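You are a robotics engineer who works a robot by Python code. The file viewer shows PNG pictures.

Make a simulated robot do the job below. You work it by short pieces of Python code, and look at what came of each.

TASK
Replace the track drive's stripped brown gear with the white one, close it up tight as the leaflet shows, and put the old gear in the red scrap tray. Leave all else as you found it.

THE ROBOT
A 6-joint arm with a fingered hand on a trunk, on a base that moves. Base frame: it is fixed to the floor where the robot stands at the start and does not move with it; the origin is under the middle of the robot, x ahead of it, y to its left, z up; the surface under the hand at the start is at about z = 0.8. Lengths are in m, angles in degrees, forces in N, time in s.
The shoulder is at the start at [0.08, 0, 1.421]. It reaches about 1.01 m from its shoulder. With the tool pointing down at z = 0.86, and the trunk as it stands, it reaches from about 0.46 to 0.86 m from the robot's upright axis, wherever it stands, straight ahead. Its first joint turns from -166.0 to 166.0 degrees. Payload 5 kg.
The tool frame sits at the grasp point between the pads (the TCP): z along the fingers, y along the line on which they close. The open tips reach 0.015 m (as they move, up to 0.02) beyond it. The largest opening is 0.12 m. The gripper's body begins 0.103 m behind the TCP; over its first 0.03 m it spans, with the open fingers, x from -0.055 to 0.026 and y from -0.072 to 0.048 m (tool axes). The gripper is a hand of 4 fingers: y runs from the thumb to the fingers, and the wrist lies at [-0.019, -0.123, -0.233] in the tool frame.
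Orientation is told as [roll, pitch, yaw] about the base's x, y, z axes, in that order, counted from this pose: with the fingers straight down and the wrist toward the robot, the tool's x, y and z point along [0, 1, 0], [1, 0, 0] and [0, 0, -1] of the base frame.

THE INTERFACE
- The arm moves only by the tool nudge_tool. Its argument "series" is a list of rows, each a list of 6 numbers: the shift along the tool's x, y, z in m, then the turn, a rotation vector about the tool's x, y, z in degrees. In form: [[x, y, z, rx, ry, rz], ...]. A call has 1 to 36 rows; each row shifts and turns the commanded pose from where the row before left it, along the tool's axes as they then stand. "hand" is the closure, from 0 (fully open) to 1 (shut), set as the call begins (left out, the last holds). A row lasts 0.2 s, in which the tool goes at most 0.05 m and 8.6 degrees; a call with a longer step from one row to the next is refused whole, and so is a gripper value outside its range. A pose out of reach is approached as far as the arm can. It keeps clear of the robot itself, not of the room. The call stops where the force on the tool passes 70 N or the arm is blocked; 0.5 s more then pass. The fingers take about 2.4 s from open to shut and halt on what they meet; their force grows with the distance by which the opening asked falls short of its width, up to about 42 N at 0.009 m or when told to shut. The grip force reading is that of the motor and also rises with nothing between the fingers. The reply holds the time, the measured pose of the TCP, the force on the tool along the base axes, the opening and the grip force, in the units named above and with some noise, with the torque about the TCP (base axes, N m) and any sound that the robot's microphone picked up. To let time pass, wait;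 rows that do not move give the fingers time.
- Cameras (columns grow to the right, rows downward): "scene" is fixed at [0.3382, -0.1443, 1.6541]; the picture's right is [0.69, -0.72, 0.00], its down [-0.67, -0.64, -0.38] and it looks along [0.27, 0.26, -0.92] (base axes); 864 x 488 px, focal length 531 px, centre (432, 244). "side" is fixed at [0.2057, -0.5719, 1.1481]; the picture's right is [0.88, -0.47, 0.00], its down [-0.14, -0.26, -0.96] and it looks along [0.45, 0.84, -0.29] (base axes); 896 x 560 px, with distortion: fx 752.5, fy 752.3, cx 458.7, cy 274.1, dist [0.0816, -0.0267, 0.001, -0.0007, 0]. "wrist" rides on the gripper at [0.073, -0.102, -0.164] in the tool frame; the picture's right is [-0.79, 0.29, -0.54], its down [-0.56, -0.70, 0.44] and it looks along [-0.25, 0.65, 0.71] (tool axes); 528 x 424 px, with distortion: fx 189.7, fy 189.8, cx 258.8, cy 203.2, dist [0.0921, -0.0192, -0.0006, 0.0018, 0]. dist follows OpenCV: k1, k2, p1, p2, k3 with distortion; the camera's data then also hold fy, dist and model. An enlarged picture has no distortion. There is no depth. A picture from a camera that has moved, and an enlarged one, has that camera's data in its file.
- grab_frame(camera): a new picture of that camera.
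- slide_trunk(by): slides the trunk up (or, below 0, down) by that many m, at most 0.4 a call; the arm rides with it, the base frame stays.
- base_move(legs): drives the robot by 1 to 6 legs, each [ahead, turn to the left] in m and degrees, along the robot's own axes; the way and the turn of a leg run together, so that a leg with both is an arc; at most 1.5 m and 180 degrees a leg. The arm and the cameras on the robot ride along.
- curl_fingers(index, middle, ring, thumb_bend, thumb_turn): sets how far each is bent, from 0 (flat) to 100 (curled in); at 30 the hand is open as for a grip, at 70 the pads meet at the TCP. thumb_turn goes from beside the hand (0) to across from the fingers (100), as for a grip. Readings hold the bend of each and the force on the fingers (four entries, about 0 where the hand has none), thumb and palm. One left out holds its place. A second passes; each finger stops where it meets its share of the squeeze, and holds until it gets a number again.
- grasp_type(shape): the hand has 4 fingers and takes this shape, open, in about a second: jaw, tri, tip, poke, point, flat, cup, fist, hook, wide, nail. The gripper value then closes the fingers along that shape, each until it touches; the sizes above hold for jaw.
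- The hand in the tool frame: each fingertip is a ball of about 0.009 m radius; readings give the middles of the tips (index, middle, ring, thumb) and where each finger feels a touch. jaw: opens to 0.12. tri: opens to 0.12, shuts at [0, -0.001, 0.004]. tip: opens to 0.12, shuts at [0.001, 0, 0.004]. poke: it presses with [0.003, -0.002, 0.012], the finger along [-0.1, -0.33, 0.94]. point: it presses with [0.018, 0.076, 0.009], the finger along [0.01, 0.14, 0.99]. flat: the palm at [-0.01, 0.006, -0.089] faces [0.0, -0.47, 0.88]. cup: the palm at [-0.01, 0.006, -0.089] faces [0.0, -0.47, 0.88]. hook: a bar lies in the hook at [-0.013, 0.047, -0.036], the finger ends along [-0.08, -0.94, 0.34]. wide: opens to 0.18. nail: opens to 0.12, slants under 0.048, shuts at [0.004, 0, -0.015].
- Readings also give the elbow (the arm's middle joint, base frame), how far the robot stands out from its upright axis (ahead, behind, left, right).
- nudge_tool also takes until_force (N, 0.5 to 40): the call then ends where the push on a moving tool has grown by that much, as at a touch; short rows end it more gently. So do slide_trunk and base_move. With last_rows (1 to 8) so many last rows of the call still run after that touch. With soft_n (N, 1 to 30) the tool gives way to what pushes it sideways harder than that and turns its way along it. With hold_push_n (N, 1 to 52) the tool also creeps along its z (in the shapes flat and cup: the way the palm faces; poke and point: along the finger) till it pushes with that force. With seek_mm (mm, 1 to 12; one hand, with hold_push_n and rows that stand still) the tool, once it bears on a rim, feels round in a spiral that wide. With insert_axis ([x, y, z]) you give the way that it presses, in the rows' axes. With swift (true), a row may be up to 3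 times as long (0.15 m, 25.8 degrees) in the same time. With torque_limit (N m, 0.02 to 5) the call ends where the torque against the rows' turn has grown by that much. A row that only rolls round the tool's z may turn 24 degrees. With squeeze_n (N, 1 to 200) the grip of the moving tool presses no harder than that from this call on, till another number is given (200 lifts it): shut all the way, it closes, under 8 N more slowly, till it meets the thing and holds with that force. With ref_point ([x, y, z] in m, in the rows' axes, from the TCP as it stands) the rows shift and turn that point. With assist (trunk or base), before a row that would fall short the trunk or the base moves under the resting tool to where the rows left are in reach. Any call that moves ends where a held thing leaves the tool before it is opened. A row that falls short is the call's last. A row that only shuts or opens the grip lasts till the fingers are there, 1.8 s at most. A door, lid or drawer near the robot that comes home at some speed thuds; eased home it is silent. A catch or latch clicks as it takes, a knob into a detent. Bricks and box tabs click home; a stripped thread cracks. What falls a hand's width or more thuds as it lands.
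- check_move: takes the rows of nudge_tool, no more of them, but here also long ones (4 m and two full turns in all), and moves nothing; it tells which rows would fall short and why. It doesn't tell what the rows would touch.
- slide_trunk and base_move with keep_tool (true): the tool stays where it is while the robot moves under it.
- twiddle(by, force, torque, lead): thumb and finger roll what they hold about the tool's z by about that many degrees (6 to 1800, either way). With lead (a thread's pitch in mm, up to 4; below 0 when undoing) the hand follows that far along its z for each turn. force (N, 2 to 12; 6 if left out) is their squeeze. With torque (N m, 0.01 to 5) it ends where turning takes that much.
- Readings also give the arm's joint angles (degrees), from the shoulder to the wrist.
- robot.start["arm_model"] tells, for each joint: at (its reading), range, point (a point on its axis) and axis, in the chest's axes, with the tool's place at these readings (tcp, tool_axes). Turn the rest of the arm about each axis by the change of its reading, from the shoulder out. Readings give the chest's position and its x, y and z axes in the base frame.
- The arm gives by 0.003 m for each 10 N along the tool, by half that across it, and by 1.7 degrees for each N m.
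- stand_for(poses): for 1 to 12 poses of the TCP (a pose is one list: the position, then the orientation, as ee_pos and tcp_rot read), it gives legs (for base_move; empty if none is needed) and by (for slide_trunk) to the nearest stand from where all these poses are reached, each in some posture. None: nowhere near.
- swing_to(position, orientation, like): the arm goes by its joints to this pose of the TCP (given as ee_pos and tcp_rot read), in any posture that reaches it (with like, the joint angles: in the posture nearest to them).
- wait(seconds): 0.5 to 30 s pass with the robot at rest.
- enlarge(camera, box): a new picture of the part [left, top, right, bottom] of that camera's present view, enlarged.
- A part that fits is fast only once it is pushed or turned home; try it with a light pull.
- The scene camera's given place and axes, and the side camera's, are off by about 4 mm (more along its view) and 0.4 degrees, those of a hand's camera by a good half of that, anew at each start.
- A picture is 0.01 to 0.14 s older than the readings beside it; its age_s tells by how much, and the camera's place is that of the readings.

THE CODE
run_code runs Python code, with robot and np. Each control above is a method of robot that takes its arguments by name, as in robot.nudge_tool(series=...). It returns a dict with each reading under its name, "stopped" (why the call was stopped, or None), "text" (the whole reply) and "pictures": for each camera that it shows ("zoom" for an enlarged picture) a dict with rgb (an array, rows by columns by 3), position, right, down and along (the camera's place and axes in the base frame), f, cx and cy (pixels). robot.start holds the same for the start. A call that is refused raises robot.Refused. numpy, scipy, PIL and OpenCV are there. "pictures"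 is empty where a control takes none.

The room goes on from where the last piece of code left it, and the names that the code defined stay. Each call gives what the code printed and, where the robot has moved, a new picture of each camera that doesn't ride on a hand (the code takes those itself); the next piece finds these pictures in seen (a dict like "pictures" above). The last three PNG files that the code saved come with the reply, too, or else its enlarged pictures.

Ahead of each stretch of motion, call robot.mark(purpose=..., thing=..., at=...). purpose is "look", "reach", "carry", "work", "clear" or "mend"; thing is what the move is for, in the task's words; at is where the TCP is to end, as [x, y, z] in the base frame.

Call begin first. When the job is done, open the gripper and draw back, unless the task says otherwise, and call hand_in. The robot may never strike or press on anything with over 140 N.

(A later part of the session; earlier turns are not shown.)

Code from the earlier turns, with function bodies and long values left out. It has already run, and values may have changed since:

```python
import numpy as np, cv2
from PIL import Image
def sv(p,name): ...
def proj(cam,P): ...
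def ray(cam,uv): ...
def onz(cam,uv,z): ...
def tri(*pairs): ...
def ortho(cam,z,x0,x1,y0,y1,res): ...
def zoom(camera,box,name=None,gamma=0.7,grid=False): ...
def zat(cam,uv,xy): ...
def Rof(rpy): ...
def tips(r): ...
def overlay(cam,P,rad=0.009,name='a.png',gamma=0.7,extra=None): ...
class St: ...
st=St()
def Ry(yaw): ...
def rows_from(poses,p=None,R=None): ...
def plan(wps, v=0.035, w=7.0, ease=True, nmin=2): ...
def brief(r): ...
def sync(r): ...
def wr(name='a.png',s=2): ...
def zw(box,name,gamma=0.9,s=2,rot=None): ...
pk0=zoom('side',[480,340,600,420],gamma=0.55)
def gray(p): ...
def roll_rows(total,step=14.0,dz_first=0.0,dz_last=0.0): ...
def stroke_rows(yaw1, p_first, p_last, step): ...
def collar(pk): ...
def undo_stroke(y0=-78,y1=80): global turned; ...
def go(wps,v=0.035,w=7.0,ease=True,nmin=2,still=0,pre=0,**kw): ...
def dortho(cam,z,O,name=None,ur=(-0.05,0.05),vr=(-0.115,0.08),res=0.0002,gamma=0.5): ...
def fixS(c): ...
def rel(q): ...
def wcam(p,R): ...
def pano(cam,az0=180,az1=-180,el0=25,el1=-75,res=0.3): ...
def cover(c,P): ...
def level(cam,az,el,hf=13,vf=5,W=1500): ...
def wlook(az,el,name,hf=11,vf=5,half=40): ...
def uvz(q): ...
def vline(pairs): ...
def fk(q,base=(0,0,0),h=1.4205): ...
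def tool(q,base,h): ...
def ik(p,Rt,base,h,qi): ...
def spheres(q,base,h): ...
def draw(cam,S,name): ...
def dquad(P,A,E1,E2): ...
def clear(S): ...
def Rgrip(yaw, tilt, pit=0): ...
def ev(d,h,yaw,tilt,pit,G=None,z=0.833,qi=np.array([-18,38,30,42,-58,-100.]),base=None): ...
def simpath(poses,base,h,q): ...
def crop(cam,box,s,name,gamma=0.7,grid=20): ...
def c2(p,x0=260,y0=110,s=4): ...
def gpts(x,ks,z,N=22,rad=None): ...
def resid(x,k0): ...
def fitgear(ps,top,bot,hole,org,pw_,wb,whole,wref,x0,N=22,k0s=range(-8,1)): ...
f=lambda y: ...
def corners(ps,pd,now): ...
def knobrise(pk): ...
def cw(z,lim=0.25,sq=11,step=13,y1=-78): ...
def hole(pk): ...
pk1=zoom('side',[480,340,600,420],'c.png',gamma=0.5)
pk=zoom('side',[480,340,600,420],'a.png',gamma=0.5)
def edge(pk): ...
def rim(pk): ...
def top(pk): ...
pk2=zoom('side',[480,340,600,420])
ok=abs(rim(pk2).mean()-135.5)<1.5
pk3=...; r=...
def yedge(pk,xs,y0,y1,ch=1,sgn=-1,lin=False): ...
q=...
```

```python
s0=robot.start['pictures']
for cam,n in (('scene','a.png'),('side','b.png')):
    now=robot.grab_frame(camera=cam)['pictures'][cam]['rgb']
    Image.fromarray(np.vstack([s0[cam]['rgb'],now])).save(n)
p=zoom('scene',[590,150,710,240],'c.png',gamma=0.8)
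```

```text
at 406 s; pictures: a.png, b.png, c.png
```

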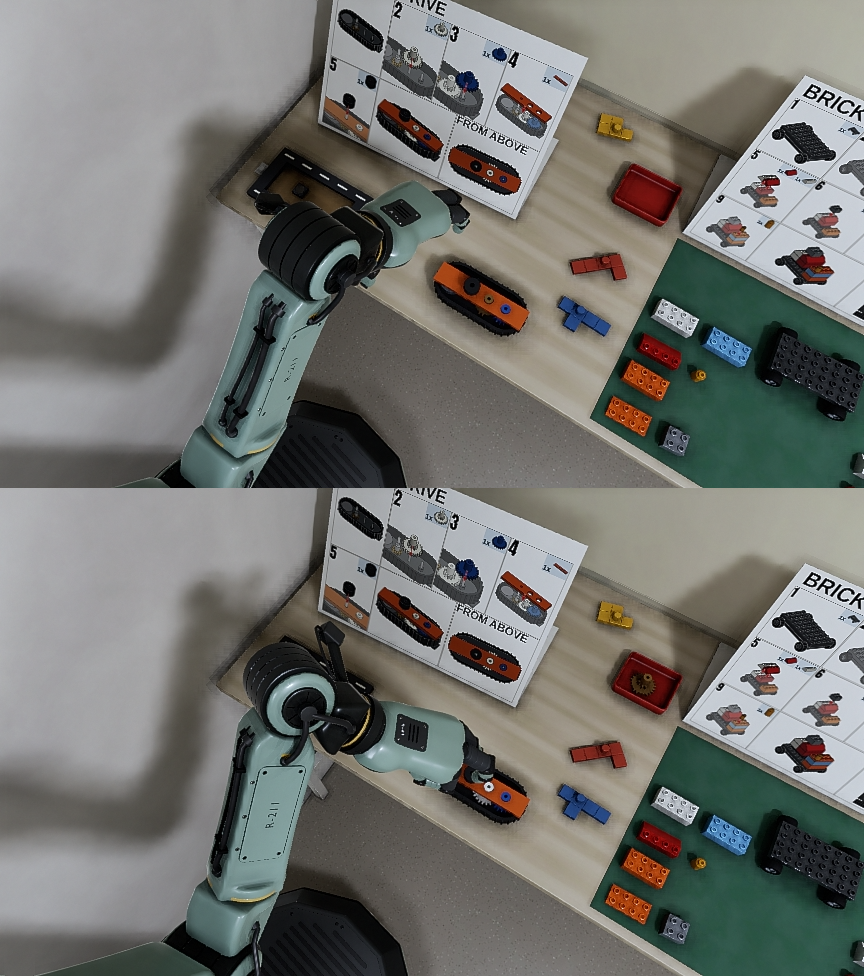

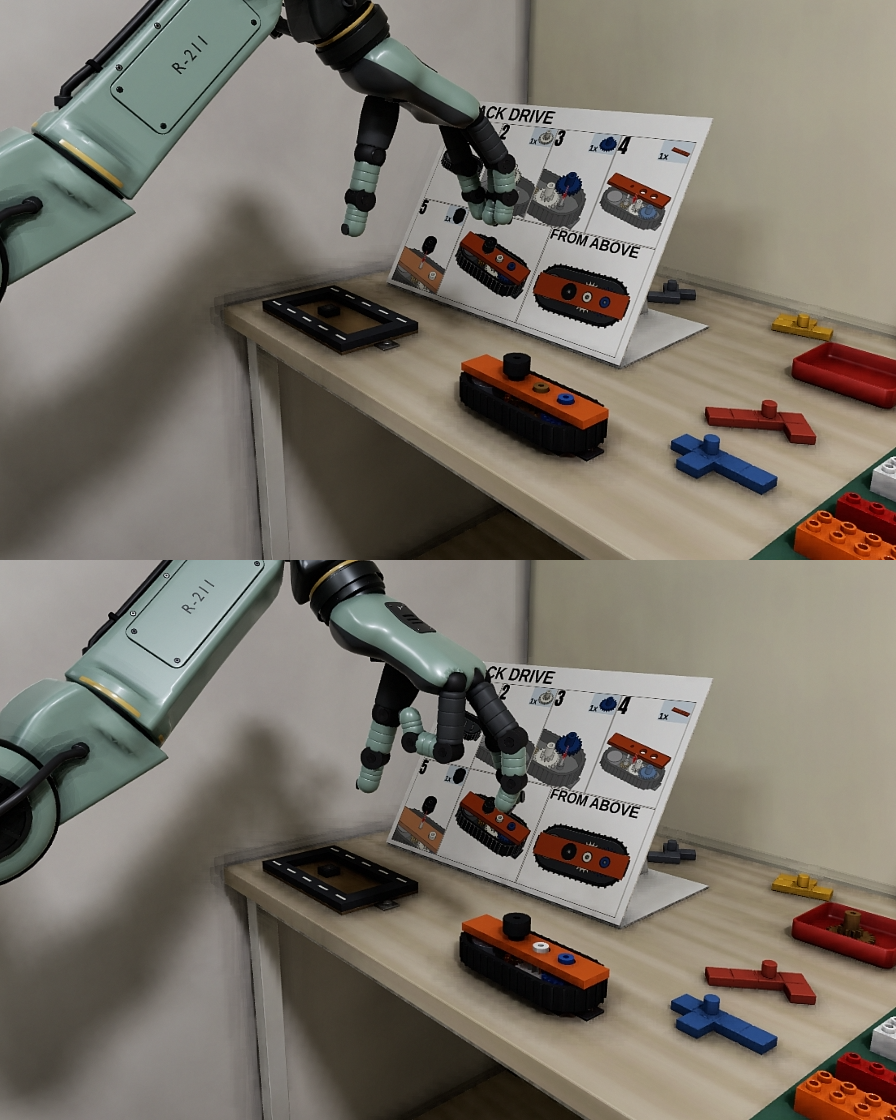

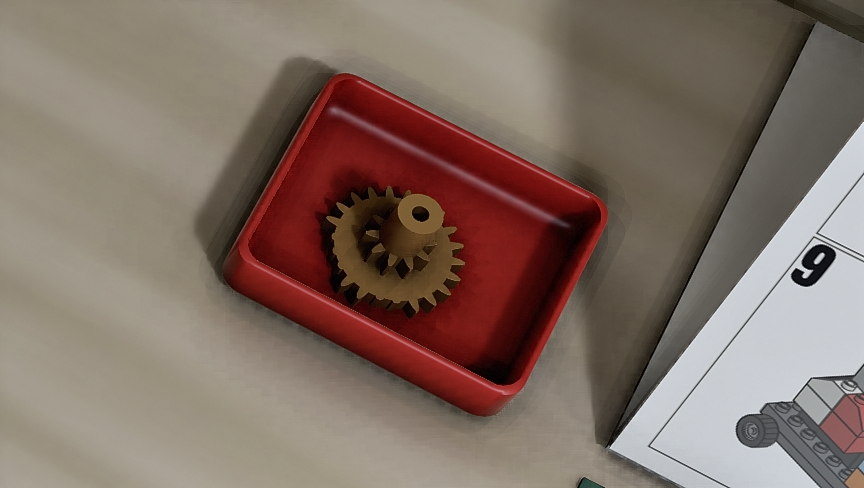

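Request:
hand_in()

```text
Handed in.
```

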